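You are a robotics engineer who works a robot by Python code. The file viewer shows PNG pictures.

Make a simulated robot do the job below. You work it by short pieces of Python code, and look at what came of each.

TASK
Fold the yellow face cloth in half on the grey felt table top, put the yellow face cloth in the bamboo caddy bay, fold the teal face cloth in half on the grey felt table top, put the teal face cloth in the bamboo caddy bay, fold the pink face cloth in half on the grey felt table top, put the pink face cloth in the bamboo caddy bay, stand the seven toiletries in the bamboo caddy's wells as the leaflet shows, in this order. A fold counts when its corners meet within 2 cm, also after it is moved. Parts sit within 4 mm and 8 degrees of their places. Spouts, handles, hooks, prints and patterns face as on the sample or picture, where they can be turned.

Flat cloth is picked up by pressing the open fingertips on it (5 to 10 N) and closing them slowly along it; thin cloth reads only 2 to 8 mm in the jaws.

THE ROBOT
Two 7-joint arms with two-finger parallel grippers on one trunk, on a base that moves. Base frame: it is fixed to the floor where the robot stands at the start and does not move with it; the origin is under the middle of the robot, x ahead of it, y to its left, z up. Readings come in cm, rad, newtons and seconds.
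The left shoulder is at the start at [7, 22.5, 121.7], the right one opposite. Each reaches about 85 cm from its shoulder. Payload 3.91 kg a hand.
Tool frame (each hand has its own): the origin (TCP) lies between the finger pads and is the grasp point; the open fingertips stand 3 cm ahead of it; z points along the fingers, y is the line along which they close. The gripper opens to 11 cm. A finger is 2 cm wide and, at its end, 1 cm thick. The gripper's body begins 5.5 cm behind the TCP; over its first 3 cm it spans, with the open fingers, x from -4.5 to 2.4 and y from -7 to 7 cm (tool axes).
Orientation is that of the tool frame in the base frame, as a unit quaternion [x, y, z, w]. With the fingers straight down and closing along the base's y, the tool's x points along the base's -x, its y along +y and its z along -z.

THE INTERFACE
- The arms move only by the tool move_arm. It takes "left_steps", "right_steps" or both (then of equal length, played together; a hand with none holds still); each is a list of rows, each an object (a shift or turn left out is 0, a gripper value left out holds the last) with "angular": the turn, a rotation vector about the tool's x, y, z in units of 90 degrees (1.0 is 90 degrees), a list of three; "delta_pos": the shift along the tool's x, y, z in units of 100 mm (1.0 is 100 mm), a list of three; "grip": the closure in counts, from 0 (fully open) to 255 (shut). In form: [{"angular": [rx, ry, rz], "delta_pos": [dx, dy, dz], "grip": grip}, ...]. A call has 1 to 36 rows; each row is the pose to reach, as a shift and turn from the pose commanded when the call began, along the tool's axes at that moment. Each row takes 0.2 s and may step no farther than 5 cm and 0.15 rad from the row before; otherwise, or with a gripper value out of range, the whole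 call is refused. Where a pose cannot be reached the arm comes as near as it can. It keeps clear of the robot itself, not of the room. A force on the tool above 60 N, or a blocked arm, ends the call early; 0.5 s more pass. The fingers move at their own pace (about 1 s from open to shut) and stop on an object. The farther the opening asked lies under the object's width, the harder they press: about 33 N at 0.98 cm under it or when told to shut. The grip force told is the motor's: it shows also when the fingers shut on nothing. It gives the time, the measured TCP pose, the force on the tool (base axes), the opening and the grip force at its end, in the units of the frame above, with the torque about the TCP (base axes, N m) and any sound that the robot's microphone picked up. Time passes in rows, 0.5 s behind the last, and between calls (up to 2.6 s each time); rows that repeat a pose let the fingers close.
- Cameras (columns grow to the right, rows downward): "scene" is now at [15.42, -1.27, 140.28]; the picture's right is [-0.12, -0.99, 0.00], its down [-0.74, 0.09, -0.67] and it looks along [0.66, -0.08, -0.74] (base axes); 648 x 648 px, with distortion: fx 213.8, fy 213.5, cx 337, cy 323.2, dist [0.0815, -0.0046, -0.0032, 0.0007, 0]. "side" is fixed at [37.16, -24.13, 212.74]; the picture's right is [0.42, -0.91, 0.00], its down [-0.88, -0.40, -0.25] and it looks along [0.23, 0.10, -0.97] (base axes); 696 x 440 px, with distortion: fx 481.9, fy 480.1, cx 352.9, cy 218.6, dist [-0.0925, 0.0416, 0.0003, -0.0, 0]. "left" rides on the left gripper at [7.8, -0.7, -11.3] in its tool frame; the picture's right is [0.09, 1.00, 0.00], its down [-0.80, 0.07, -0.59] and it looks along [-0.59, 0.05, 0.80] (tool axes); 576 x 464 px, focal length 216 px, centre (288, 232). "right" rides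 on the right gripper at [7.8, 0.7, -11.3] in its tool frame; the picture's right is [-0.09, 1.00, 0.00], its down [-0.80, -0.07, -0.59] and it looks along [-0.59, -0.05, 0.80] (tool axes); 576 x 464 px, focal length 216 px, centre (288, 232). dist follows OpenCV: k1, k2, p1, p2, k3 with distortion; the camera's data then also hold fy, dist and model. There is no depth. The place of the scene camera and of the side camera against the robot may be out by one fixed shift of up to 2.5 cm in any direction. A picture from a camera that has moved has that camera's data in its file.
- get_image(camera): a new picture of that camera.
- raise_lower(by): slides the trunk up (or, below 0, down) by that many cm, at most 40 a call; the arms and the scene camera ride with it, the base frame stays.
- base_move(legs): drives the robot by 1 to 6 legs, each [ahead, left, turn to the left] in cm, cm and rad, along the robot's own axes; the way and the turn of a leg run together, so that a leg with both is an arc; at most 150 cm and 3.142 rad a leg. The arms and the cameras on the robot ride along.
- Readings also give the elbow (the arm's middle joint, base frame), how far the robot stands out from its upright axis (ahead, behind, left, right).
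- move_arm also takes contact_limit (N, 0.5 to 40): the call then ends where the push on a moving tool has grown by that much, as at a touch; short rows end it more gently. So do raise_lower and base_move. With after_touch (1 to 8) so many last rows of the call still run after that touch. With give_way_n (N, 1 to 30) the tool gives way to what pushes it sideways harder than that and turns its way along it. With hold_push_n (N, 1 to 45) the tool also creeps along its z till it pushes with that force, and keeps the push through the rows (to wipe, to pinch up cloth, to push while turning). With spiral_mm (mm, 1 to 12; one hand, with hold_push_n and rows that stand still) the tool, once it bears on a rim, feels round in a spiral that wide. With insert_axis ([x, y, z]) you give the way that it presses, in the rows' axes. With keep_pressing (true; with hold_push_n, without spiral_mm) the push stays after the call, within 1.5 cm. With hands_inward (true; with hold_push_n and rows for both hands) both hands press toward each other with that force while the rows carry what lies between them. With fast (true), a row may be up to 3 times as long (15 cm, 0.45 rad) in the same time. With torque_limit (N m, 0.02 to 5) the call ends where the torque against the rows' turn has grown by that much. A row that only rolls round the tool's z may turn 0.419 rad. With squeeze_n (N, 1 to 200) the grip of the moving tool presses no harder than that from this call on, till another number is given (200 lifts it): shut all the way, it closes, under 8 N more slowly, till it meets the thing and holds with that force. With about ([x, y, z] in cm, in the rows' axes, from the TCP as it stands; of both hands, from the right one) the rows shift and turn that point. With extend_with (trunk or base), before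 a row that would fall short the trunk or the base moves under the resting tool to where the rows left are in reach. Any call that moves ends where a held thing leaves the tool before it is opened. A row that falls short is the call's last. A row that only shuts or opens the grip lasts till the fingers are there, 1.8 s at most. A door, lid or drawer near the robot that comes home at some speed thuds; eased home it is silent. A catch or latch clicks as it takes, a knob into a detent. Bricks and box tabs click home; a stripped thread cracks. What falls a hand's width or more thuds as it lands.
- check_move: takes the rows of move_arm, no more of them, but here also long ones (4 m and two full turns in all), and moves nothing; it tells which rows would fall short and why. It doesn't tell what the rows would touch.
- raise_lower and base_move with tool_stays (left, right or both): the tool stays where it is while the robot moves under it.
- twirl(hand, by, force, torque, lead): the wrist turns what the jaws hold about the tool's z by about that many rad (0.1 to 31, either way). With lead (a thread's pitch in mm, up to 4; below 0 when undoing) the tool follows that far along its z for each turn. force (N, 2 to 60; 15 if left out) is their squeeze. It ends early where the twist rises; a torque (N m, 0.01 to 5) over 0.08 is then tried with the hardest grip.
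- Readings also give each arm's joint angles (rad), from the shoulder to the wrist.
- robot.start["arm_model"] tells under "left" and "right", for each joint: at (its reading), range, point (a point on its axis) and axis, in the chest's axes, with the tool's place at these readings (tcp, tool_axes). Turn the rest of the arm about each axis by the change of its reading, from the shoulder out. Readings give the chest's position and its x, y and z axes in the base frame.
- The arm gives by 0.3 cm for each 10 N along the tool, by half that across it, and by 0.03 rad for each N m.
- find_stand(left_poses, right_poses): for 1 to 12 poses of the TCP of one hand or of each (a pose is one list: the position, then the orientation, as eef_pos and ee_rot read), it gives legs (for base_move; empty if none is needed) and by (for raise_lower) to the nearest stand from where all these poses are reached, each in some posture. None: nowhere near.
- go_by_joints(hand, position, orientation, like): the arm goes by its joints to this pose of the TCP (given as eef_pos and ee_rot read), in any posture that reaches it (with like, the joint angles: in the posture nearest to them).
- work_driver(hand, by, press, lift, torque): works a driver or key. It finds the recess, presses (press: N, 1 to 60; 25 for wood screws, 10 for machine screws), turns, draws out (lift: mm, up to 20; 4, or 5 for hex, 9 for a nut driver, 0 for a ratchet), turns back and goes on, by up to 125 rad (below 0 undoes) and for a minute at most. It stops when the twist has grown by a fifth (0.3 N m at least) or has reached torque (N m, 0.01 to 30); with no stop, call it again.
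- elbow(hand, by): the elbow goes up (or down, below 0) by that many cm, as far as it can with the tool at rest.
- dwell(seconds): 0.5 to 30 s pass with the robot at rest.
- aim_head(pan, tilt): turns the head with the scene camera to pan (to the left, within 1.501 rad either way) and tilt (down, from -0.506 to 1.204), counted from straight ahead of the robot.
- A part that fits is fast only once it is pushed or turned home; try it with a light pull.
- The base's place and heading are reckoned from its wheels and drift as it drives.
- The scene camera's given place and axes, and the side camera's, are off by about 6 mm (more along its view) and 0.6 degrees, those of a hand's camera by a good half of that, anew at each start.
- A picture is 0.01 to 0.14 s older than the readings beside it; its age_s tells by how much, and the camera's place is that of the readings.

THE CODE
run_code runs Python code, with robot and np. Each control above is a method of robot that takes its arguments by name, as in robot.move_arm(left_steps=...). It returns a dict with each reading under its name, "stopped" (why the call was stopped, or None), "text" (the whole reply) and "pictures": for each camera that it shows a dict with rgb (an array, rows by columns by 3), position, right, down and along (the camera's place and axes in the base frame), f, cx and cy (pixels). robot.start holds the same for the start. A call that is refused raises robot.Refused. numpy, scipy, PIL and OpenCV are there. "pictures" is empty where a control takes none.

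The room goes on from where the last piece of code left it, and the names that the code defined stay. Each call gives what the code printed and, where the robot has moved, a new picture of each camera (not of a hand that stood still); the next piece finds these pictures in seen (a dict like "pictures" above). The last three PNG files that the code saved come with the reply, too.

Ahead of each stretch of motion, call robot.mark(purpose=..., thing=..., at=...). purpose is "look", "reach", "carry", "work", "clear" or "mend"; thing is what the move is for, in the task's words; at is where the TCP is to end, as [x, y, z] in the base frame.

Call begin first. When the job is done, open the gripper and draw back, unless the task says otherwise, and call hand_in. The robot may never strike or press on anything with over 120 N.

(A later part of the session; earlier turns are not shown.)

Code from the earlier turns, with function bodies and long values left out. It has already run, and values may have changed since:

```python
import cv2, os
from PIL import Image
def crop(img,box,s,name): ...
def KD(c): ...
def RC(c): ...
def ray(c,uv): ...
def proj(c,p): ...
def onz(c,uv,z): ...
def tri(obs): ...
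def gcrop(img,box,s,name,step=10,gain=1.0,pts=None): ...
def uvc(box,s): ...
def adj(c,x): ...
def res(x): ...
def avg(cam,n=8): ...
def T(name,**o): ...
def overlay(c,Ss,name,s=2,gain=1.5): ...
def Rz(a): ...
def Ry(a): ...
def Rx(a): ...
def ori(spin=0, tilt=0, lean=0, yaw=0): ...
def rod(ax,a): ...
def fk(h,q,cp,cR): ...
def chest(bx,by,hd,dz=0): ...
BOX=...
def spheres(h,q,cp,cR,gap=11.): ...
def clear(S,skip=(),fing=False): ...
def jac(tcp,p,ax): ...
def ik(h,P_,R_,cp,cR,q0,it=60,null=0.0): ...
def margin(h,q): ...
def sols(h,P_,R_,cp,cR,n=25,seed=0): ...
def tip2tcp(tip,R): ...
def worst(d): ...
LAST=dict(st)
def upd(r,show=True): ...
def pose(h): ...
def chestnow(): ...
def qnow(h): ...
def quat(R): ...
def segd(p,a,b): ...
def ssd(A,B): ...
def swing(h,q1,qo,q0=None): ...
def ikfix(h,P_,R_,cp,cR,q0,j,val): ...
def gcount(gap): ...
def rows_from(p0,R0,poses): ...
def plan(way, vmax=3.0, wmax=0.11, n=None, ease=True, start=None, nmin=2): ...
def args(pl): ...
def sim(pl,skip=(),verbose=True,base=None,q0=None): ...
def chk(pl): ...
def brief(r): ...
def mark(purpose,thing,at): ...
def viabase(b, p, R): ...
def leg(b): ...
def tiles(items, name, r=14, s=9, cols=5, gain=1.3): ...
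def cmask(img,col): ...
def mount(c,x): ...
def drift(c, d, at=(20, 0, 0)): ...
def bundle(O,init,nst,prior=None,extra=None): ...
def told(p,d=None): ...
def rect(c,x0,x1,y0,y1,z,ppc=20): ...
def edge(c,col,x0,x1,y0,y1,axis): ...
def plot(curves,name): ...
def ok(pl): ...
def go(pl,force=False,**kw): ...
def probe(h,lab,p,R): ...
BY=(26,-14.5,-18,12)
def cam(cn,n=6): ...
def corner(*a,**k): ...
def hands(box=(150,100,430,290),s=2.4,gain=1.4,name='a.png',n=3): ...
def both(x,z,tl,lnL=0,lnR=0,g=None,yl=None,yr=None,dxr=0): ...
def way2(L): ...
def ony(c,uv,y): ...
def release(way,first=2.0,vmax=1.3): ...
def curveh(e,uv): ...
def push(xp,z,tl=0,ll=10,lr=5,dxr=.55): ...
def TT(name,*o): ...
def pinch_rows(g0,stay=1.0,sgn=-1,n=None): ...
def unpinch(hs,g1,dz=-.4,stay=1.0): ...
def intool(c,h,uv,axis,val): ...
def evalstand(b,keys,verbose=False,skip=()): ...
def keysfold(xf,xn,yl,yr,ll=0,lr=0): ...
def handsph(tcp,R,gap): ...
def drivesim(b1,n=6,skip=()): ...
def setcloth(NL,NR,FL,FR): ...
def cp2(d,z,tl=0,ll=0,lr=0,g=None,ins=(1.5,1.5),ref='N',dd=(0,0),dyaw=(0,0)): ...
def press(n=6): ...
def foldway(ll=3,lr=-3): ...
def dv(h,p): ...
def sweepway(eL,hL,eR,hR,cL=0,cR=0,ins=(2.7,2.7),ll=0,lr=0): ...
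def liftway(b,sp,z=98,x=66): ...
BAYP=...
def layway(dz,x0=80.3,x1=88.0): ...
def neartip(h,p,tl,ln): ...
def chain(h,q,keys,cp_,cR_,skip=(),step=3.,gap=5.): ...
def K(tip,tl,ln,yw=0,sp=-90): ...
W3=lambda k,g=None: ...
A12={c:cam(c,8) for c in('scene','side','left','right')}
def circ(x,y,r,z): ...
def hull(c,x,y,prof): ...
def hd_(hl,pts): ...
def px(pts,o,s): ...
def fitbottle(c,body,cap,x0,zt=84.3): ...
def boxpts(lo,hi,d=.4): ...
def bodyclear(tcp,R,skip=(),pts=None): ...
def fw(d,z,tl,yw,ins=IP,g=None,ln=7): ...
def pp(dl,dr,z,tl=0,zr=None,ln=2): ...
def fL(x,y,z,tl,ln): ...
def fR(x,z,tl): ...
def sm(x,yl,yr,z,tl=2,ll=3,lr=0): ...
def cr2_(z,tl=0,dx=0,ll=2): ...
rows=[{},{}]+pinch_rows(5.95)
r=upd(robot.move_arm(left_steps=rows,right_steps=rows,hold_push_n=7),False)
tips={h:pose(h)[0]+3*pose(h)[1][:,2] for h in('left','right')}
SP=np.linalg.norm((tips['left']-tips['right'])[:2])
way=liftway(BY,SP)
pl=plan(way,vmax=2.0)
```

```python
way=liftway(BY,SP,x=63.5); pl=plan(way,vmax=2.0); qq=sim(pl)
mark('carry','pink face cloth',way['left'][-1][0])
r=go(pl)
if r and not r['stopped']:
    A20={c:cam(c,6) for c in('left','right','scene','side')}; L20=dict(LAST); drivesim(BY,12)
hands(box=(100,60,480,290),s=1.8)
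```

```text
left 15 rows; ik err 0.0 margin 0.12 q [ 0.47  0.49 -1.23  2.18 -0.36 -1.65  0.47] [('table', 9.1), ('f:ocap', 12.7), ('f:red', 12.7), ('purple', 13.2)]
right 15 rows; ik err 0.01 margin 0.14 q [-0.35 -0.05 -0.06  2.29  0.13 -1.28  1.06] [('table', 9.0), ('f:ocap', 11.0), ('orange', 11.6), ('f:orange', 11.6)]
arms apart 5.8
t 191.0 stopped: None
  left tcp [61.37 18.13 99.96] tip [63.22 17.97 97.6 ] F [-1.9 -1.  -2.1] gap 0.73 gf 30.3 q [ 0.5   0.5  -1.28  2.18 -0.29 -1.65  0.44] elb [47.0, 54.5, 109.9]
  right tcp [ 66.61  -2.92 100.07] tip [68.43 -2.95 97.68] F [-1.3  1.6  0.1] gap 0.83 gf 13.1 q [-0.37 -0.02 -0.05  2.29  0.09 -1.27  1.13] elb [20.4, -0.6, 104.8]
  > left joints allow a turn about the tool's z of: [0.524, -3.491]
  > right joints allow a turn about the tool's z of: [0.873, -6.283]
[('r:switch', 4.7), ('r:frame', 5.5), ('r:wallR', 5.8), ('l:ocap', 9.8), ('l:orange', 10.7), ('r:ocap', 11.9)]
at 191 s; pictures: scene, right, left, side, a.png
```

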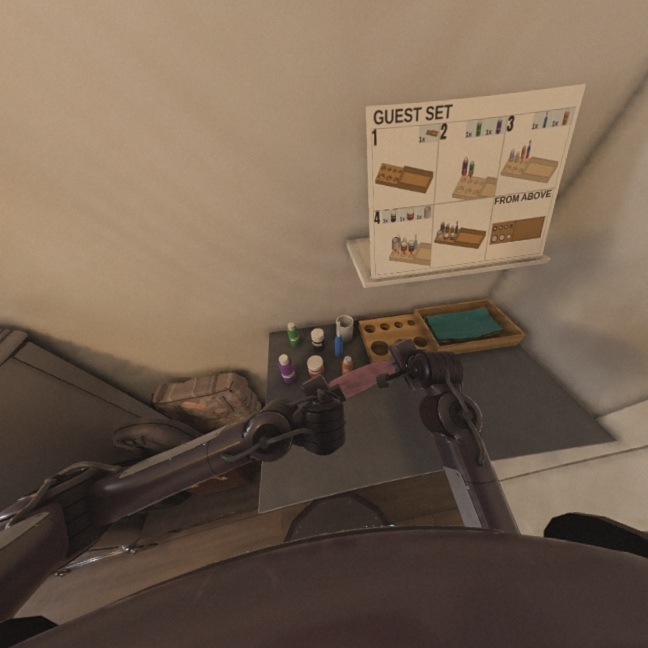

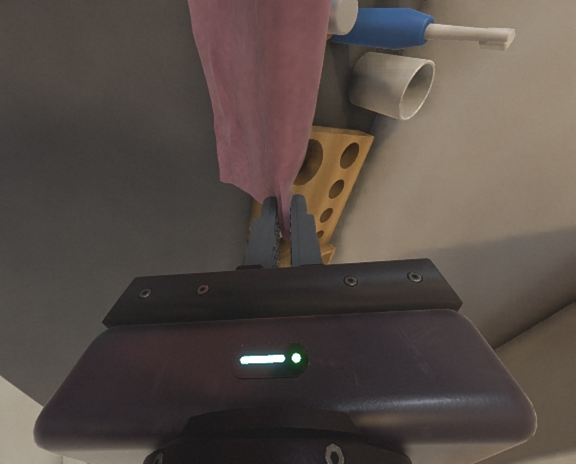

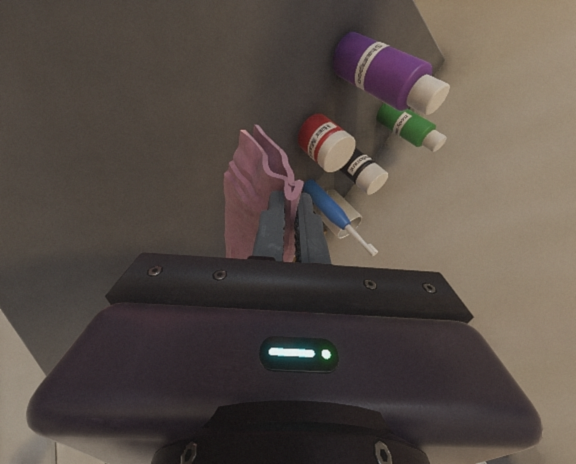

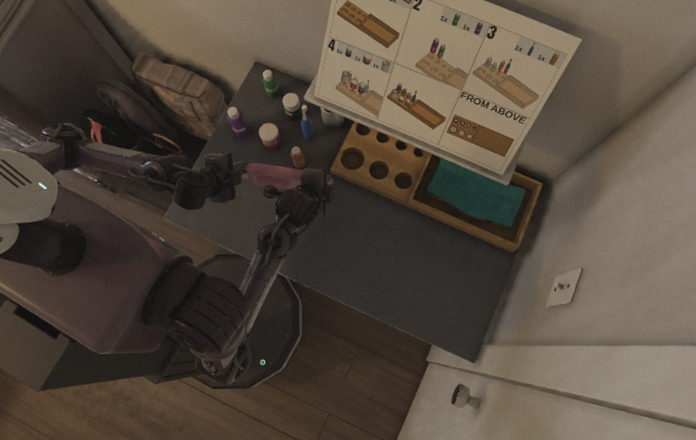

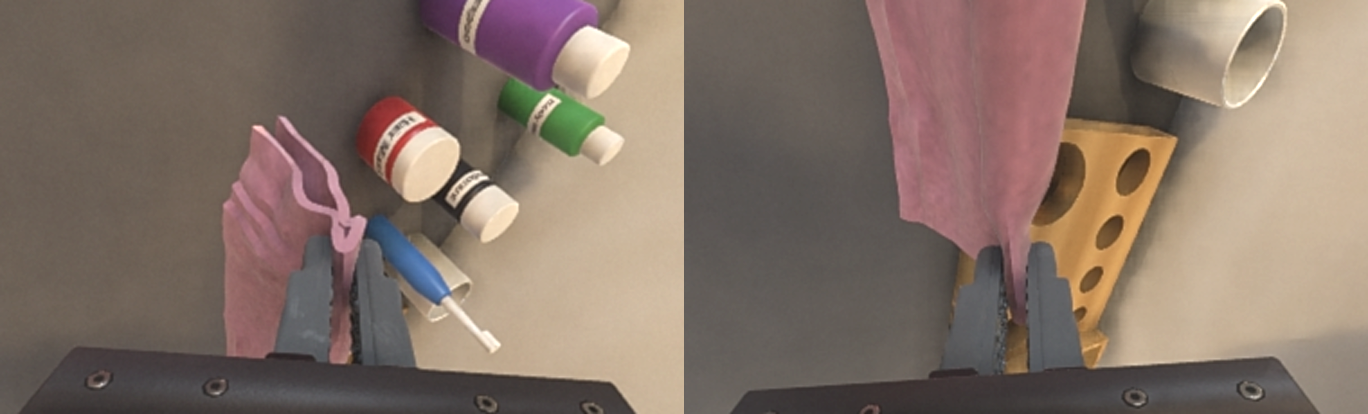

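```python
A20={c:cam(c,16) for c in('left','right','scene','side')}
mark('carry','pink face cloth',K([63.5,-26.7,98],36,15)[0])
r=upd(robot.base_move(legs=[leg(BY)]),False); brief(r); print(LAST['robot x, y, heading'])
A21={c:cam(c,8) for c in('left','right','scene','side')}; L21=dict(LAST)
print(BAYP)
for cn,nm in(('left','a.png'),('right','b.png')):
    gcrop(A21[cn]['rgb'],(150,0,576,300),2.5,nm,20,1.4,pts=proj(A21[cn],[[x,y,89.6] for x in(76.4,94.2) for y in(-52.2,-22.7)]))
```

```text
t 194.2 stopped: None
  left tcp [ 61.66 -25.58 100.  ] tip [ 63.41 -26.2   97.64] F [-2.9  0.4 -1.4] gap 0.7 gf 29.8 q [ 0.5   0.5  -1.28  2.18 -0.29 -1.64  0.44] elb [56.7, 13.4, 109.9]
  right tcp [ 61.49 -47.32 100.05] tip [ 63.25 -47.8   97.67] F [0.3 2.5 0.2] gap 0.81 gf 13.0 q [-0.37 -0.02 -0.05  2.29  0.09 -1.26  1.13] elb [17.3, -33.5, 104.8]
[25.78, -13.58, -0.322]
{'iNL': [76.46, -22.79, 89.55], 'iFL': [94.18, -22.64, 89.65], 'oFL': [94.7, -21.98, 89.7], 'oFR': [95.0, -53.0, 89.6], 'oNR': [75.72, -53.1, 89.55]}
at 195 s; pictures: scene, right, left, side, a.png, b.png
```

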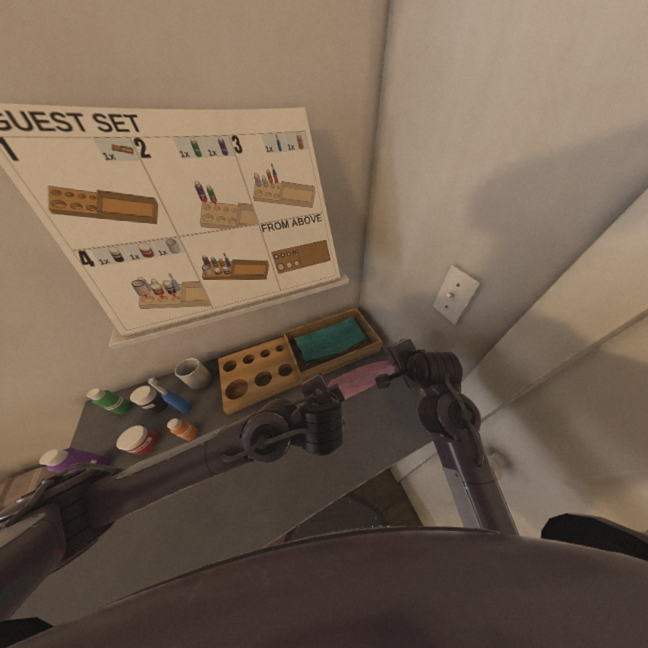

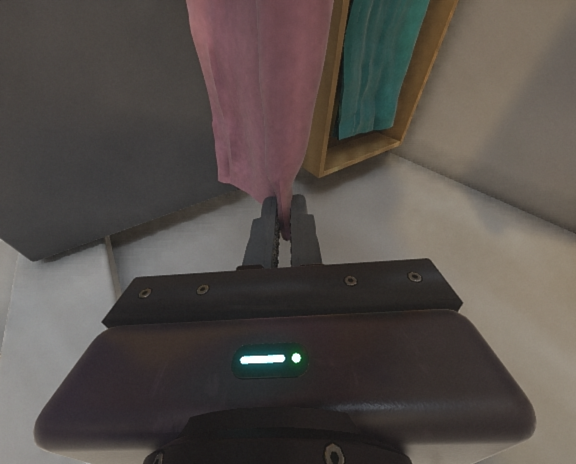

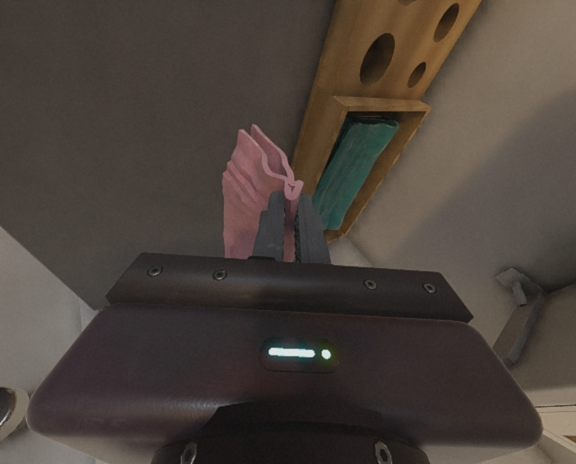

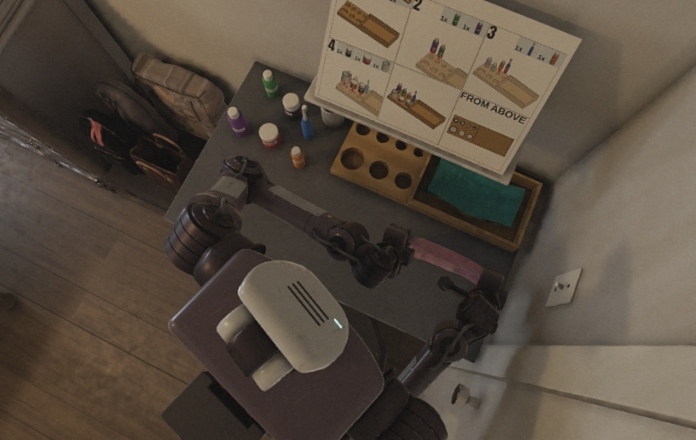

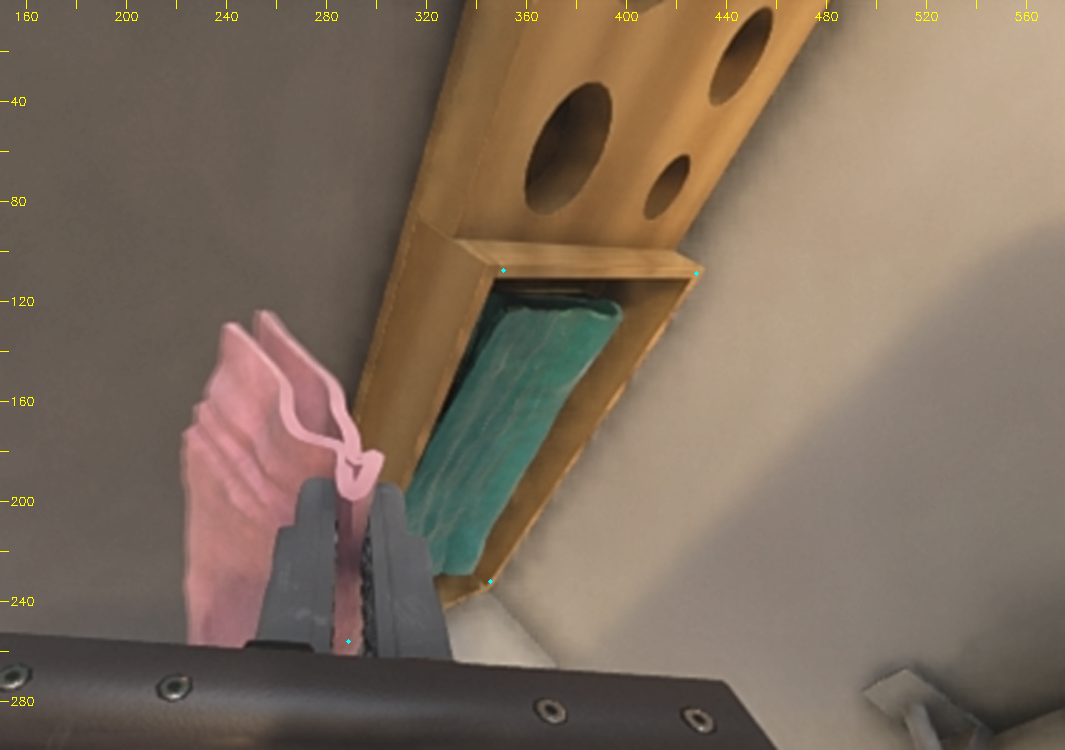

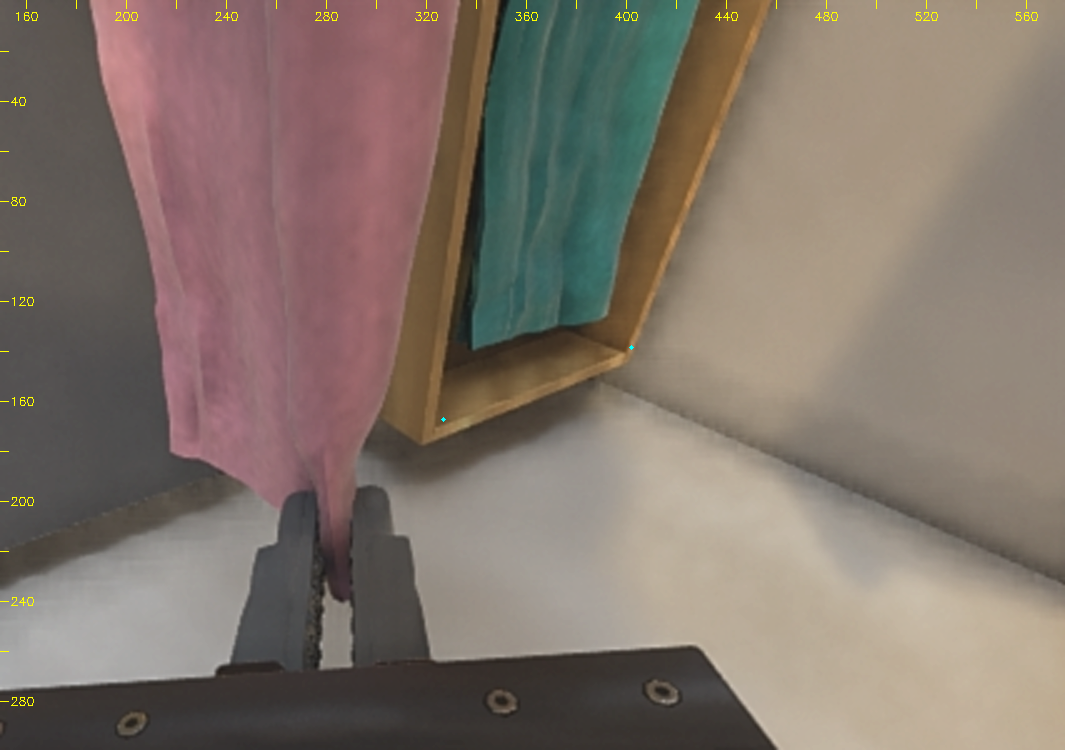

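```python
cl,cr=A21['left'],A21['right']
b4=np.array([onz(cl,(346.5,111.5),89.6),onz(cl,(425.5,111),89.6),onz(cr,(324.5,170.5),89.6),onz(cr,(399.5,140),89.6)]); print(b4)
d_=b4.mean(0)-[85.3,-37.45,89.6]; print(d_)
BOX0={k:(list(v[0]),list(v[1])) for k,v in BOX.items()}
def shiftbox(dx,dy):
    for k,(lo,hi) in BOX0.items(): BOX[k]=(list(np.array(lo)+[dx,dy,0]),list(np.array(hi)+[dx,dy,0]))
shiftbox(-.45,-.4)
yc=-37.5+d_[1]+.0; YL,YR=yc+21.6/2-.1,yc-21.6/2-.1
way=layway(2.4,80.0,87.6); pl=plan(way,vmax=2.2); sim(pl); print(ok(pl),YL,YR)
```

```text
[[ 75.91 -23.11  89.6 ]
 [ 93.92 -23.03  89.6 ]
 [ 76.03 -52.56  89.6 ]
 [ 93.53 -52.3   89.6 ]]
[-0.45 -0.3   0.  ]
left 17 rows; ik err 0.0 margin 0.34 q [ 0.57  0.15 -0.59  1.25 -0.63 -1.24 -0.06] [('f:bayL', 2.6), ('shelf', 3.5), ('f:block', 3.6), ('bayL', 4.7)]
right 17 rows; ik err 0.01 margin 0.23 q [ 0.58 -0.01 -0.22  1.05 -0.11 -1.2   1.55] [('f:bayR', 2.8), ('switch', 3.9), ('f:bayF', 4.9), ('f:bayN', 5.1)]
arms apart 5.3
(True, 'every row is in reach') -27.09989822866918 -48.69989822866918
at 195 s; pictures: scene, side
```

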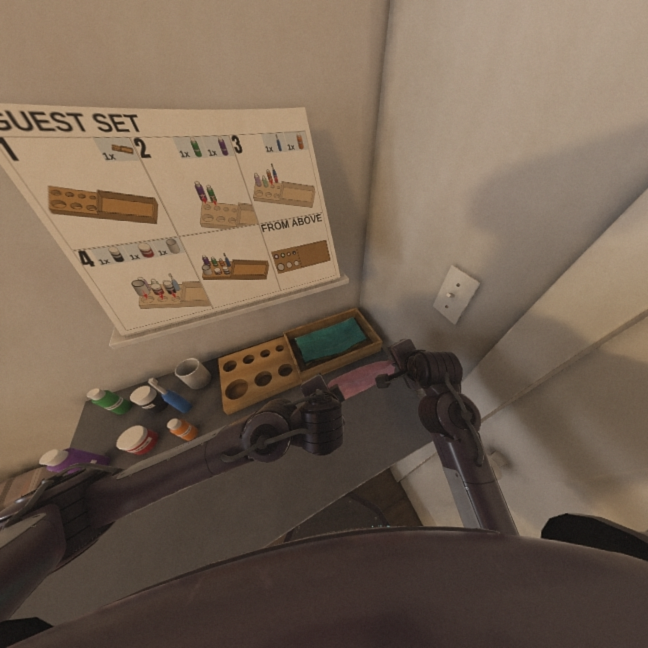

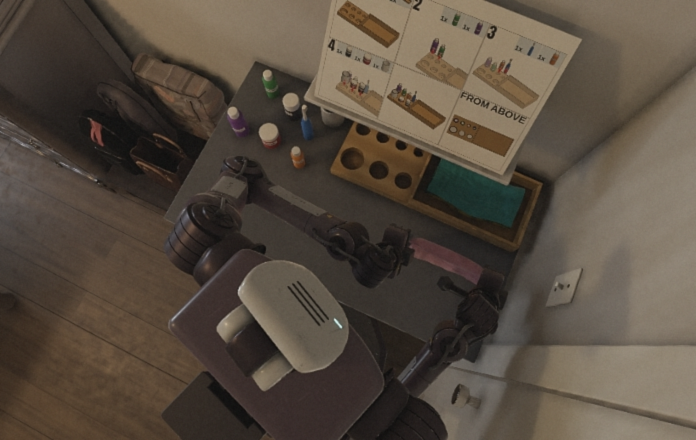

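```python
way=layway(2.4,80.5,88.1); pl=plan(way,vmax=2.0); sim(pl)
mark('carry','pink face cloth',way['left'][-1][0])
r=go(pl)
A22={c:cam(c,8) for c in('left','right','scene','side')}
hands(box=(130,60,440,290),s=2.2,gain=1.7)
```

```text
left 18 rows; ik err 0.0 margin 0.34 q [ 0.58  0.14 -0.59  1.23 -0.63 -1.23 -0.06] [('f:bayL', 2.6), ('shelf', 3.4), ('f:block', 3.6), ('f:bayF', 4.4)]
right 18 rows; ik err 0.01 margin 0.23 q [ 0.6  -0.01 -0.22  1.01 -0.11 -1.19  1.56] [('f:bayR', 2.8), ('switch', 4.0), ('f:bayF', 4.4), ('shelf', 5.2)]
arms apart 5.3
t 199.2 stopped: None
  left tcp [ 86.91 -26.65  91.43] tip [ 88.09 -26.98  88.69] F [-2.4  0.8 -1.8] gap 0.7 gf 29.2 q [ 0.58  0.15 -0.6   1.25 -0.64 -1.24 -0.04] elb [57.7, 3.3, 109.4]
  right tcp [ 86.95 -48.27  91.48] tip [ 88.12 -48.6   88.74] F [ 0.9  0.7 -0.4] gap 0.81 gf 13.1 q [ 0.57 -0.12 -0.13  1.03  0.21 -1.19  1.18] elb [43.8, -39.2, 109.6]
  > left joints allow a turn about the tool's z of: [4.712, -2.443]
  > right joints allow a turn about the tool's z of: [0.698, -6.283]
at 199 s; pictures: scene, right, left, side, a.png
```

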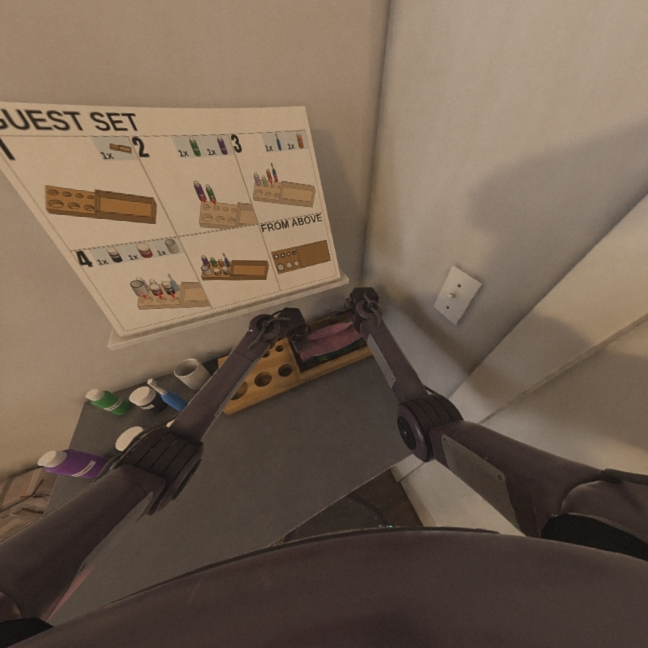

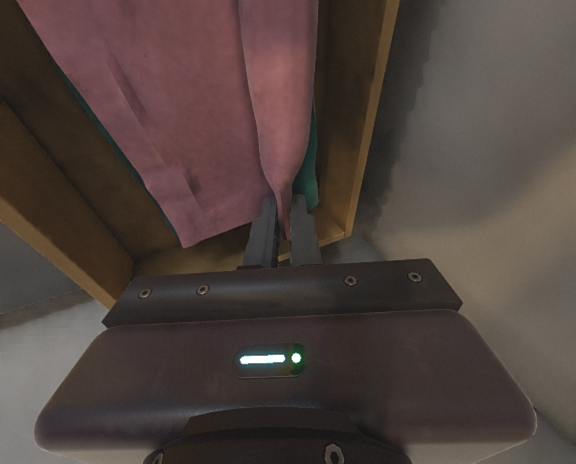

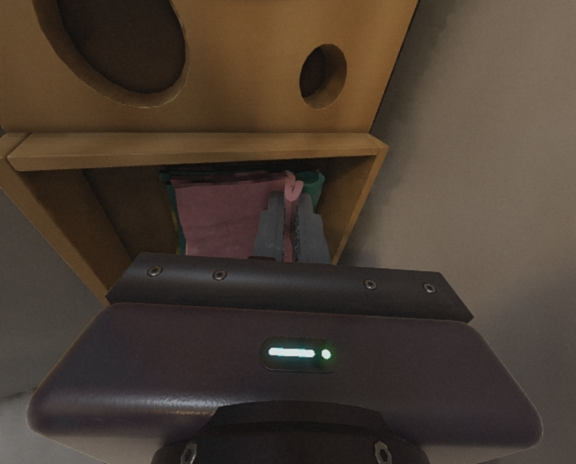

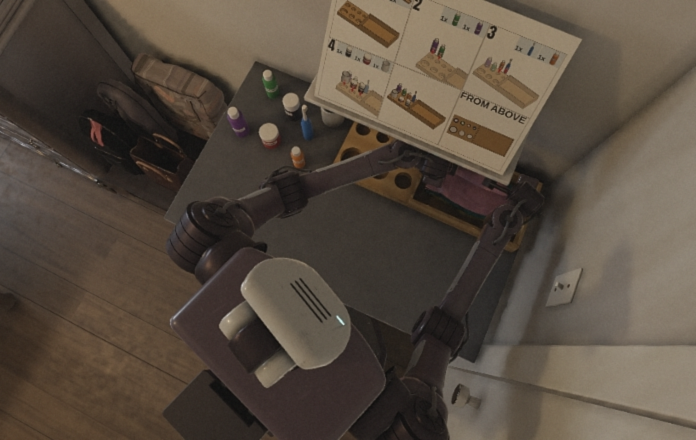

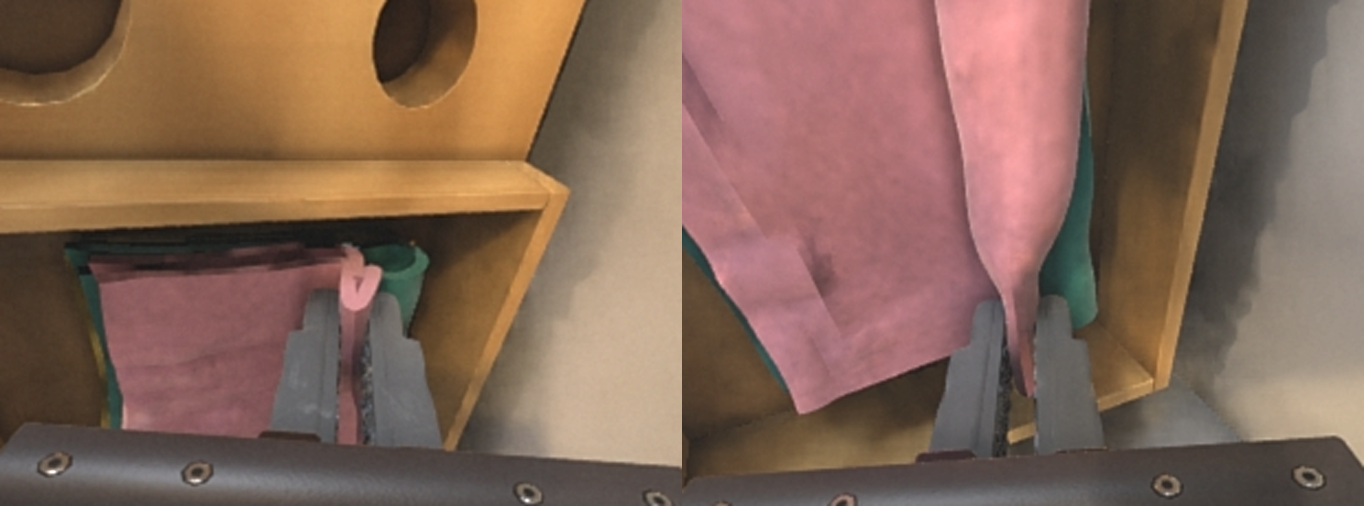

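```python
pl=unpinch(('left','right'),4.5); sim(pl)
mark('clear','pink face cloth',pl['left'][2][-1][0])
r=go(pl)
A23={c:cam(c,10) for c in('left','right','scene','side')}
gcrop(A23['left']['rgb'],(140,140,360,270),5,'a.png',10,2.4)
gcrop(A23['right']['rgb'],(100,100,360,280),4,'b.png',10,1.8)
```

```text
left 7 rows; ik err 0.0 margin 0.54 q [ 0.62  0.14 -0.58  1.18 -0.64 -1.22 -0.06] [('f:bayF', 1.1), ('f:bayL', 2.4), ('shelf', 3.2), ('f:block', 3.4)]
right 7 rows; ik err 0.0 margin 0.3 q [ 0.66 -0.04 -0.22  0.93 -0.08 -1.17  1.53] [('f:bayF', 1.2), ('f:bayR', 2.9), ('brkR', 5.2), ('wallR', 5.3)]
arms apart 5.3
t 201.9 stopped: None
  left tcp [ 88.68 -26.59  91.71] tip [ 89.85 -26.92  88.97] F [-2.9  0.  -0.8] gap 4.47 gf 0.1 q [ 0.62  0.14 -0.58  1.18 -0.64 -1.22 -0.07] elb [58.6, 2.6, 110.2]
  right tcp [ 88.6 -48.2  91.7] tip [ 89.76 -48.53  88.95] F [ 0.5  1.6 -0.2] gap 4.47 gf 0.1 q [ 0.65 -0.13 -0.12  0.93  0.21 -1.16  1.19] elb [45.5, -39.4, 111.0]
  > left joints allow a turn about the tool's z of: [4.712, -2.443]
  > right joints allow a turn about the tool's z of: [0.698, -6.283]
at 202 s; pictures: scene, right, left, side, a.png, b.png
```

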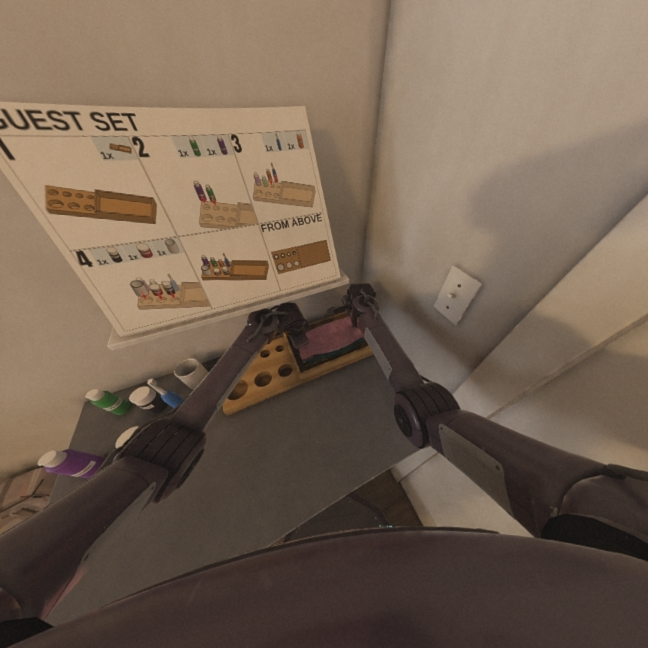

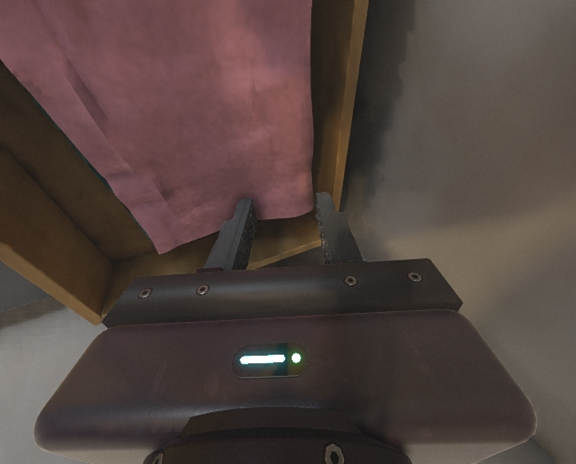

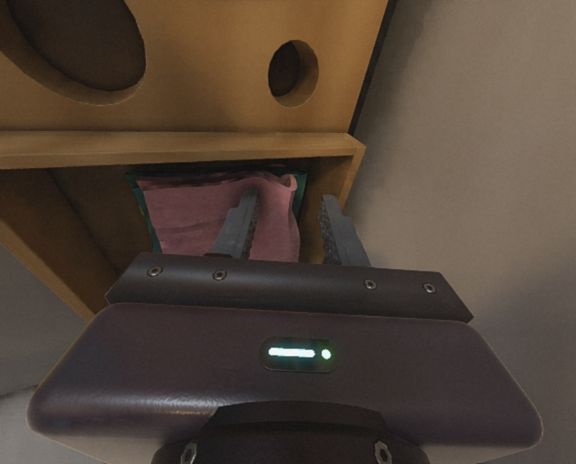

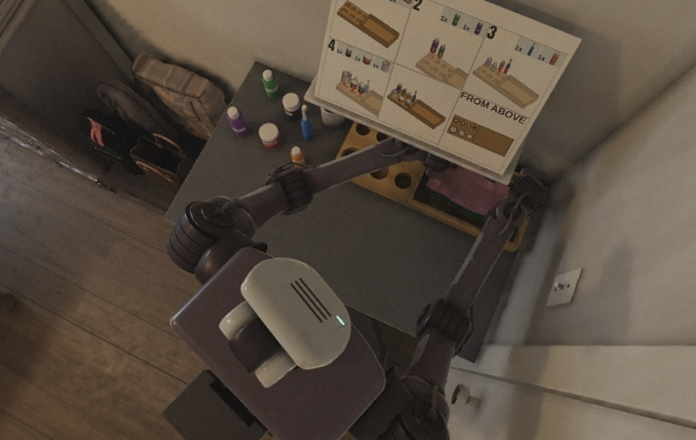

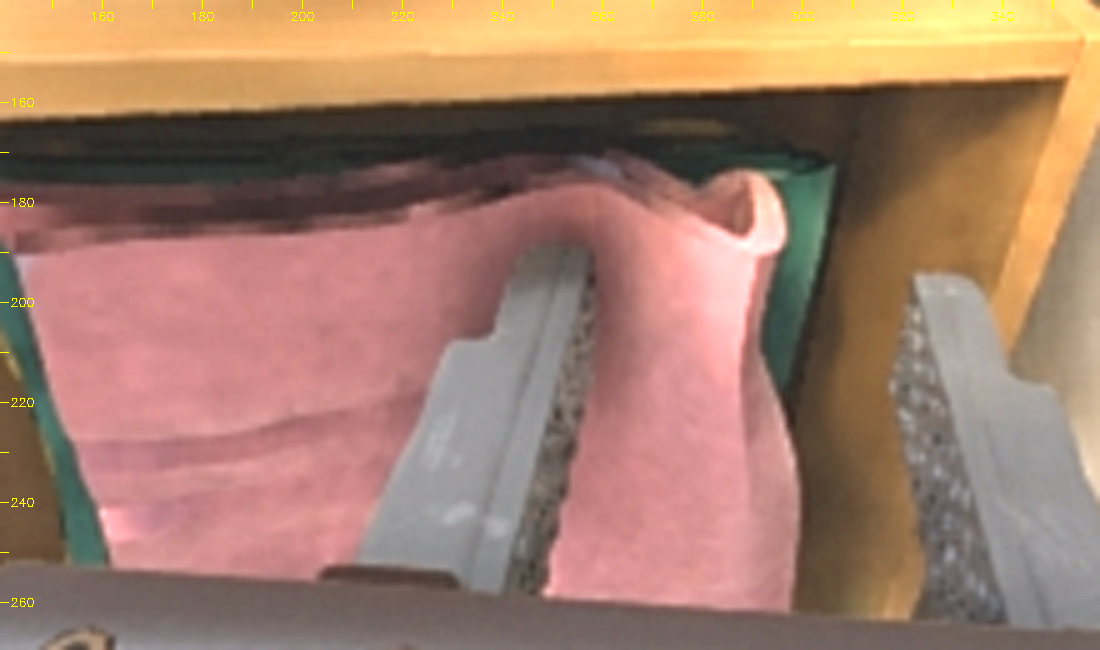

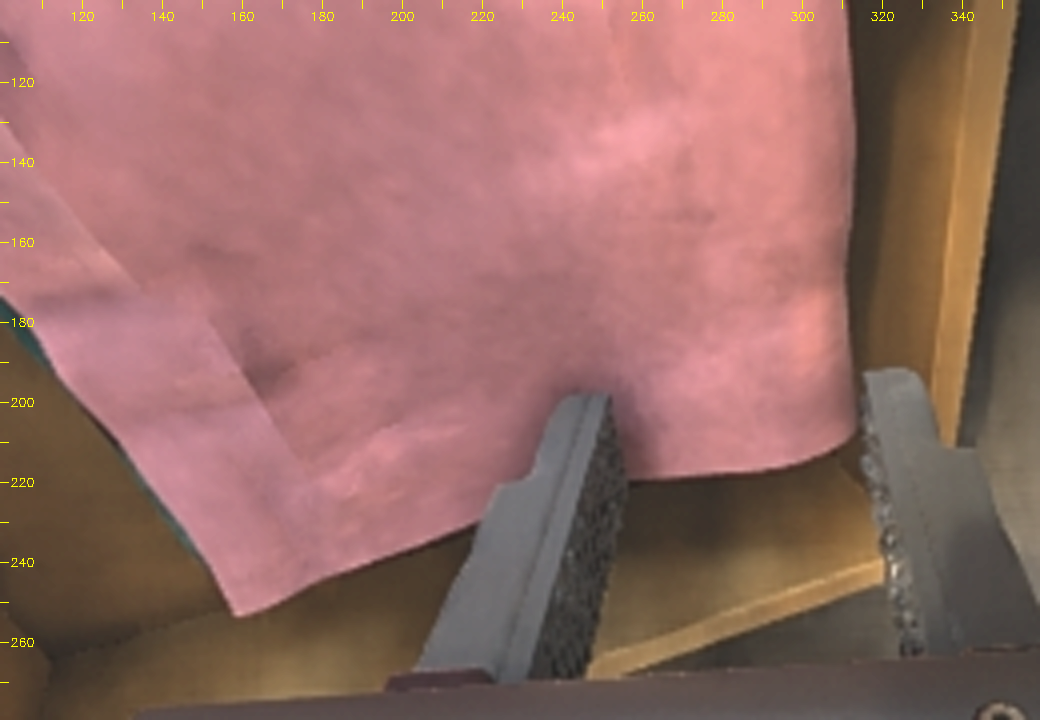

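```python
scb=cam('scene',40)
gcrop(scb['rgb'],(110,235,345,320),5.5,'a.png',10,1.5)
gcrop(scb['rgb'],(170,125,330,235),7.5,'b.png',10,1.5)
gcrop(A23['left']['rgb'],(110,150,200,230),10,'c.png',10,3.0)
```

```text
at 202 s; pictures: a.png, b.png, c.png
```

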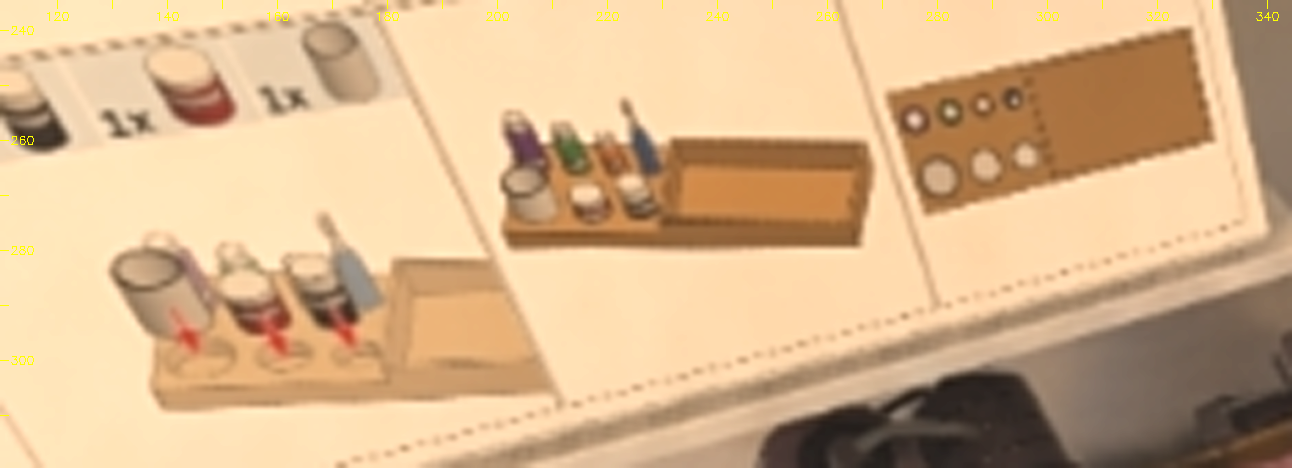

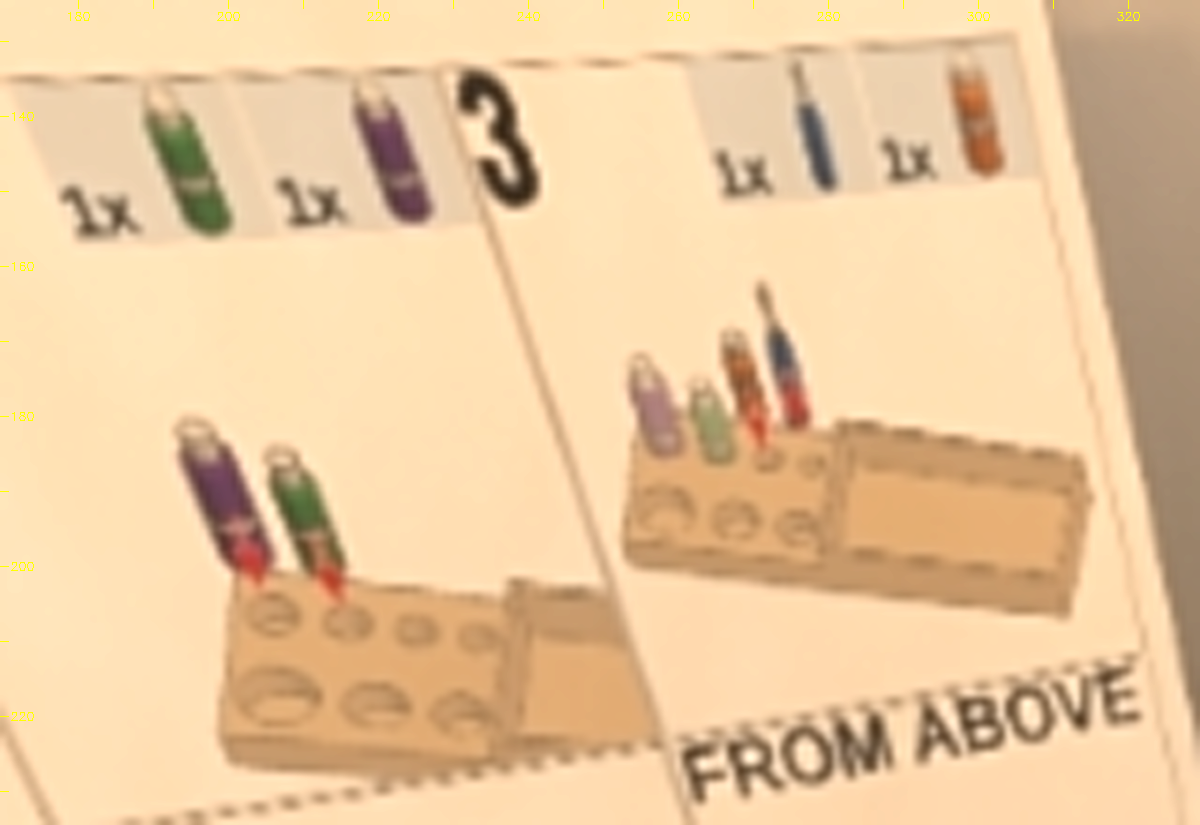

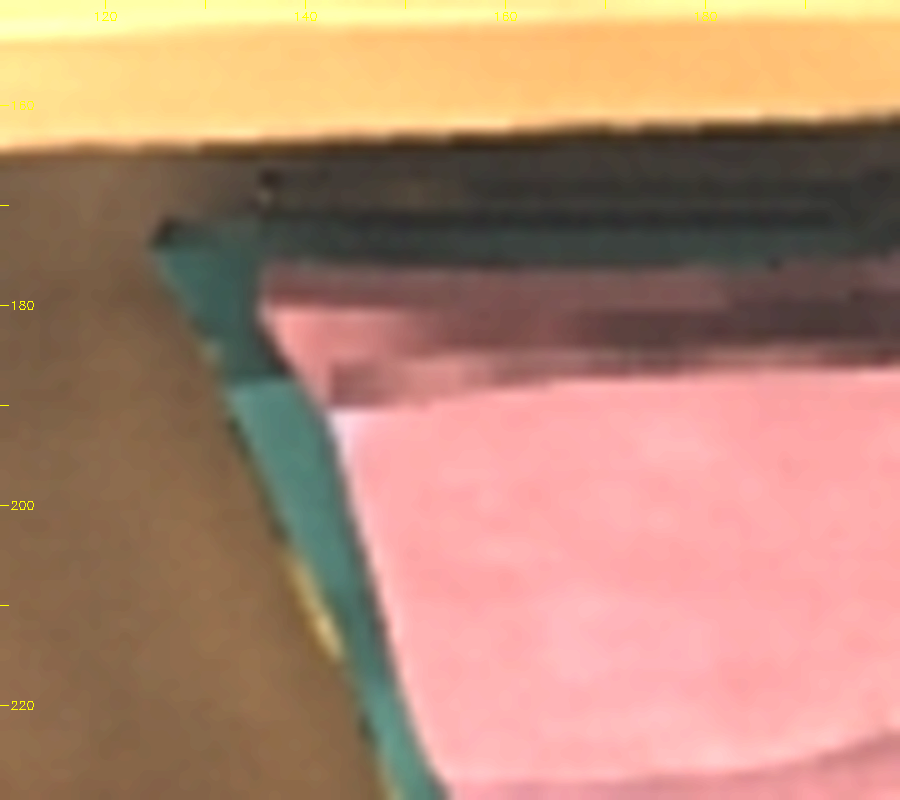

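```python
gcrop(A12['scene']['rgb'],(355,75,600,300),4,'a.png',10,1.2)
gcrop(A21['scene']['rgb'],(0,90,360,350),3,'b.png',10,1.2)
allv={n:globals()[n] for n in [f'A{i}' for i in range(24)] if n in globals()}
print({n:list(v.keys()) for n,v in allv.items()})
```

```text
{'A0': ['scene', 'side', 'left', 'right'], 'A1': ['scene', 'side', 'left', 'right'], 'A2': ['scene', 'side', 'left', 'right'], 'A3': ['scene', 'side', 'left', 'right'], 'A4': ['scene', 'side', 'left', 'right'], 'A5': ['scene', 'side', 'left', 'right'], 'A6': ['scene'], 'A7': ['scene', 'side', 'left', 'right'], 'A8': ['scene', 'side', 'left', 'right'], 'A9': ['left', 'right'], 'A10': ['left', 'right'], 'A11': ['scene', 'side', 'left', 'right'], 'A12': ['scene', 'side', 'left', 'right'], 'A13': ['left', 'right'], 'A14': ['left', 'right', 'scene', 'side'], 'A15': ['left', 'right', 'scene', 'side'], 'A16': ['left', 'right', 'scene', 'side'], 'A17': ['left', 'right', 'scene', 'side'], 'A18': ['left', 'right', 'scene', 'side'], 'A19': ['left', 'right', 'scene', 'side'], 'A20': ['left', 'right', 'scene', 'side'], 'A21': ['left', 'right', 'scene', 'side'], 'A22': ['left', 'right', 'scene', 'side'], 'A23': ['left', 'right', 'scene', 'side']}
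at 202 s; pictures: a.png, b.png
```

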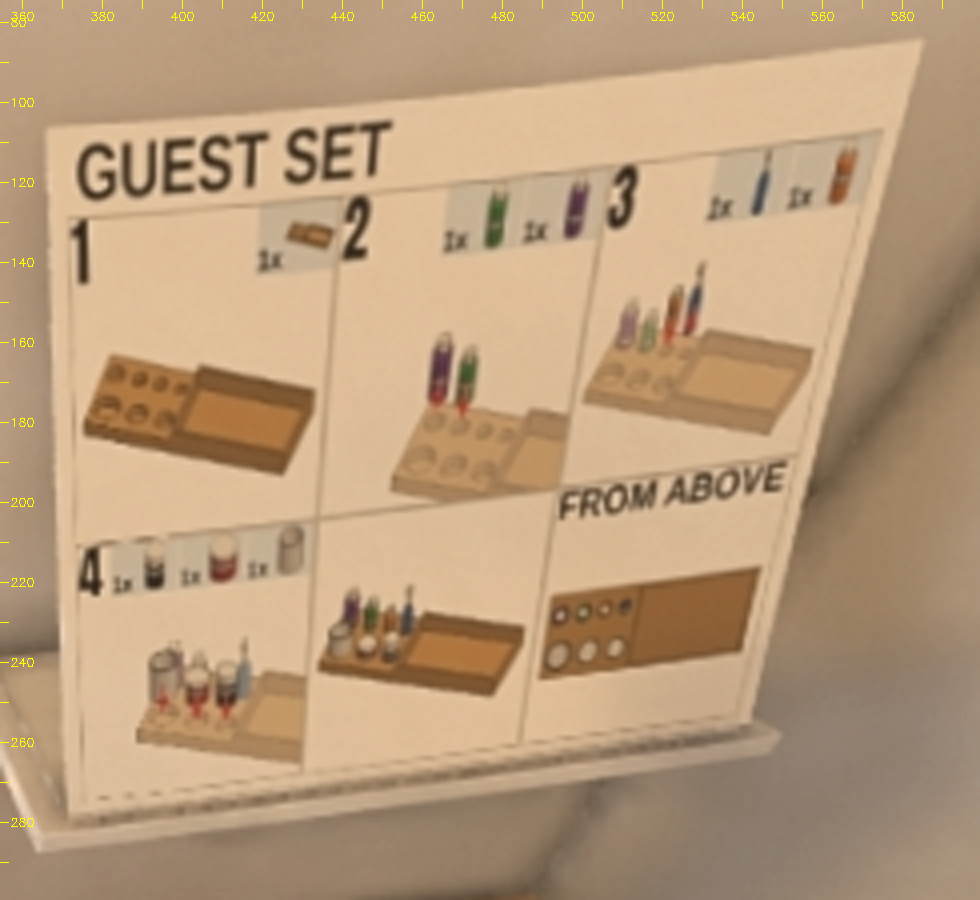

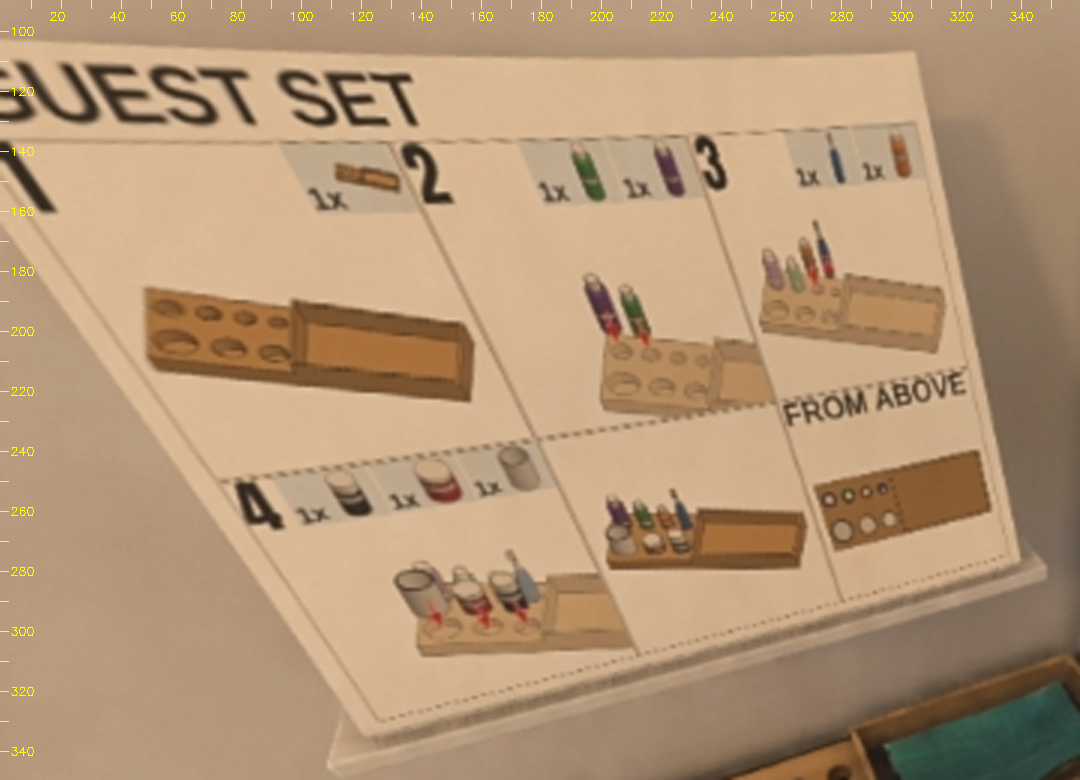

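```python
a_,b_=A12['scene'],A21['scene']
LF={}
for k,ua,ub in(('TR',(585.5,84),(305,107)),('BR',(542,255),(340,277)),('BL',(372,278.5),(124,335)),('m1',(433.5,204.5),(179,236.5)),('t2',(507,116),(229,135.5))):
    LF[k],e=tri([(a_,ua),(b_,ub)]); print(k,LF[k],e)
ex=(LF['BR']-LF['BL']); Wd=np.linalg.norm(ex); ex/=Wd; ey=LF['TR']-LF['BR']; Hh=np.linalg.norm(ey); ey/=Hh; print(Wd,Hh,ex,ey)
def lp(u,v): return LF['BL']+np.multiply.outer(u,ex)+np.multiply.outer(v,ey)
def lrect(c,u0,u1,v0,v1,s=30):
    U,V=np.meshgrid(np.arange(u0,u1,1/s),np.arange(v1,v0,-1/s)); uv=proj(c,lp(U.ravel(),V.ravel())).reshape(*U.shape,2).astype(np.float32)
    return cv2.remap(c['rgb'],uv[...,0],uv[...,1],cv2.INTER_CUBIC)
Image.fromarray(np.clip(lrect(scb,0,Wd,0,Hh,28)*1.2,0,255).astype(np.uint8)).save('a.png')
for nm,(u,v) in dict(p4=(8,8),p5=(19,8),p6=(33,7),p3=(32,21)).items():
    o=[]
    for n,A in allv.items():
        for cn,c in A.items():
            p=lp(u,v)
            if (p-c['position'])@np.array(c['along'])<3: continue
            uv=proj(c,[p,lp(u+.1,v),lp(u,v+.1)]); h_,w_=c['rgb'].shape[:2]
            if 0<uv[0,0]<w_ and 0<uv[0,1]<h_ and (cn in('scene','side') or uv[0,1]<260 or uv[0,0]<60 or uv[0,0]>520): o.append((round(np.sqrt(abs(np.cross(uv[1]-uv[0],uv[2]-uv[0])))*10,1),n,cn,uv[0].round()))
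    o.sort(key=lambda x:-x[0]); print(nm,o[:5])
```

```text
TR [ 91.15 -37.38 146.52] [0.0, 0.0]
BR [ 76.34 -37.11 121.43] [0.01, 0.01]
BL [ 77.1    3.43 121.02] [0.02, 0.02]
m1 [ 83.69 -10.4  132.79] [0.0, 0.0]
t2 [ 90.02 -23.56 143.87] [0.02, 0.02]
40.54703784983121 29.13721518676647 [-0.02 -1.    0.01] [ 0.51 -0.01  0.86]
p4 [(np.float64(6.9), 'A22', 'scene', array([155., 278.])), (np.float64(6.9), 'A23', 'scene', array([155., 278.])), (np.float64(6.8), 'A6', 'scene', array([153., 285.])), (np.float64(6.8), 'A7', 'scene', array([154., 285.])), (np.float64(6.8), 'A11', 'scene', array([157., 277.]))]
p5 [(np.float64(5.9), 'A21', 'scene', array([227., 263.])), (np.float64(5.9), 'A22', 'scene', array([226., 264.])), (np.float64(5.9), 'A23', 'scene', array([226., 264.])), (np.float64(5.8), 'A6', 'scene', array([224., 271.])), (np.float64(5.8), 'A7', 'scene', array([224., 271.]))]
p6 [(np.float64(8.6), 'A3', 'right', array([566., 312.])), (np.float64(5.0), 'A11', 'scene', array([301., 253.])), (np.float64(5.0), 'A21', 'scene', array([300., 253.])), (np.float64(5.0), 'A22', 'scene', array([300., 253.])), (np.float64(5.0), 'A23', 'scene', array([300., 253.]))]
p3 [(np.float64(6.3), 'A11', 'scene', array([274., 172.])), (np.float64(6.3), 'A21', 'scene', array([273., 172.])), (np.float64(6.3), 'A22', 'scene', array([272., 171.])), (np.float64(6.3), 'A23', 'scene', array([272., 171.])), (np.float64(6.2), 'A6', 'scene', array([271., 180.]))]
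at 202 s; pictures: a.png
```

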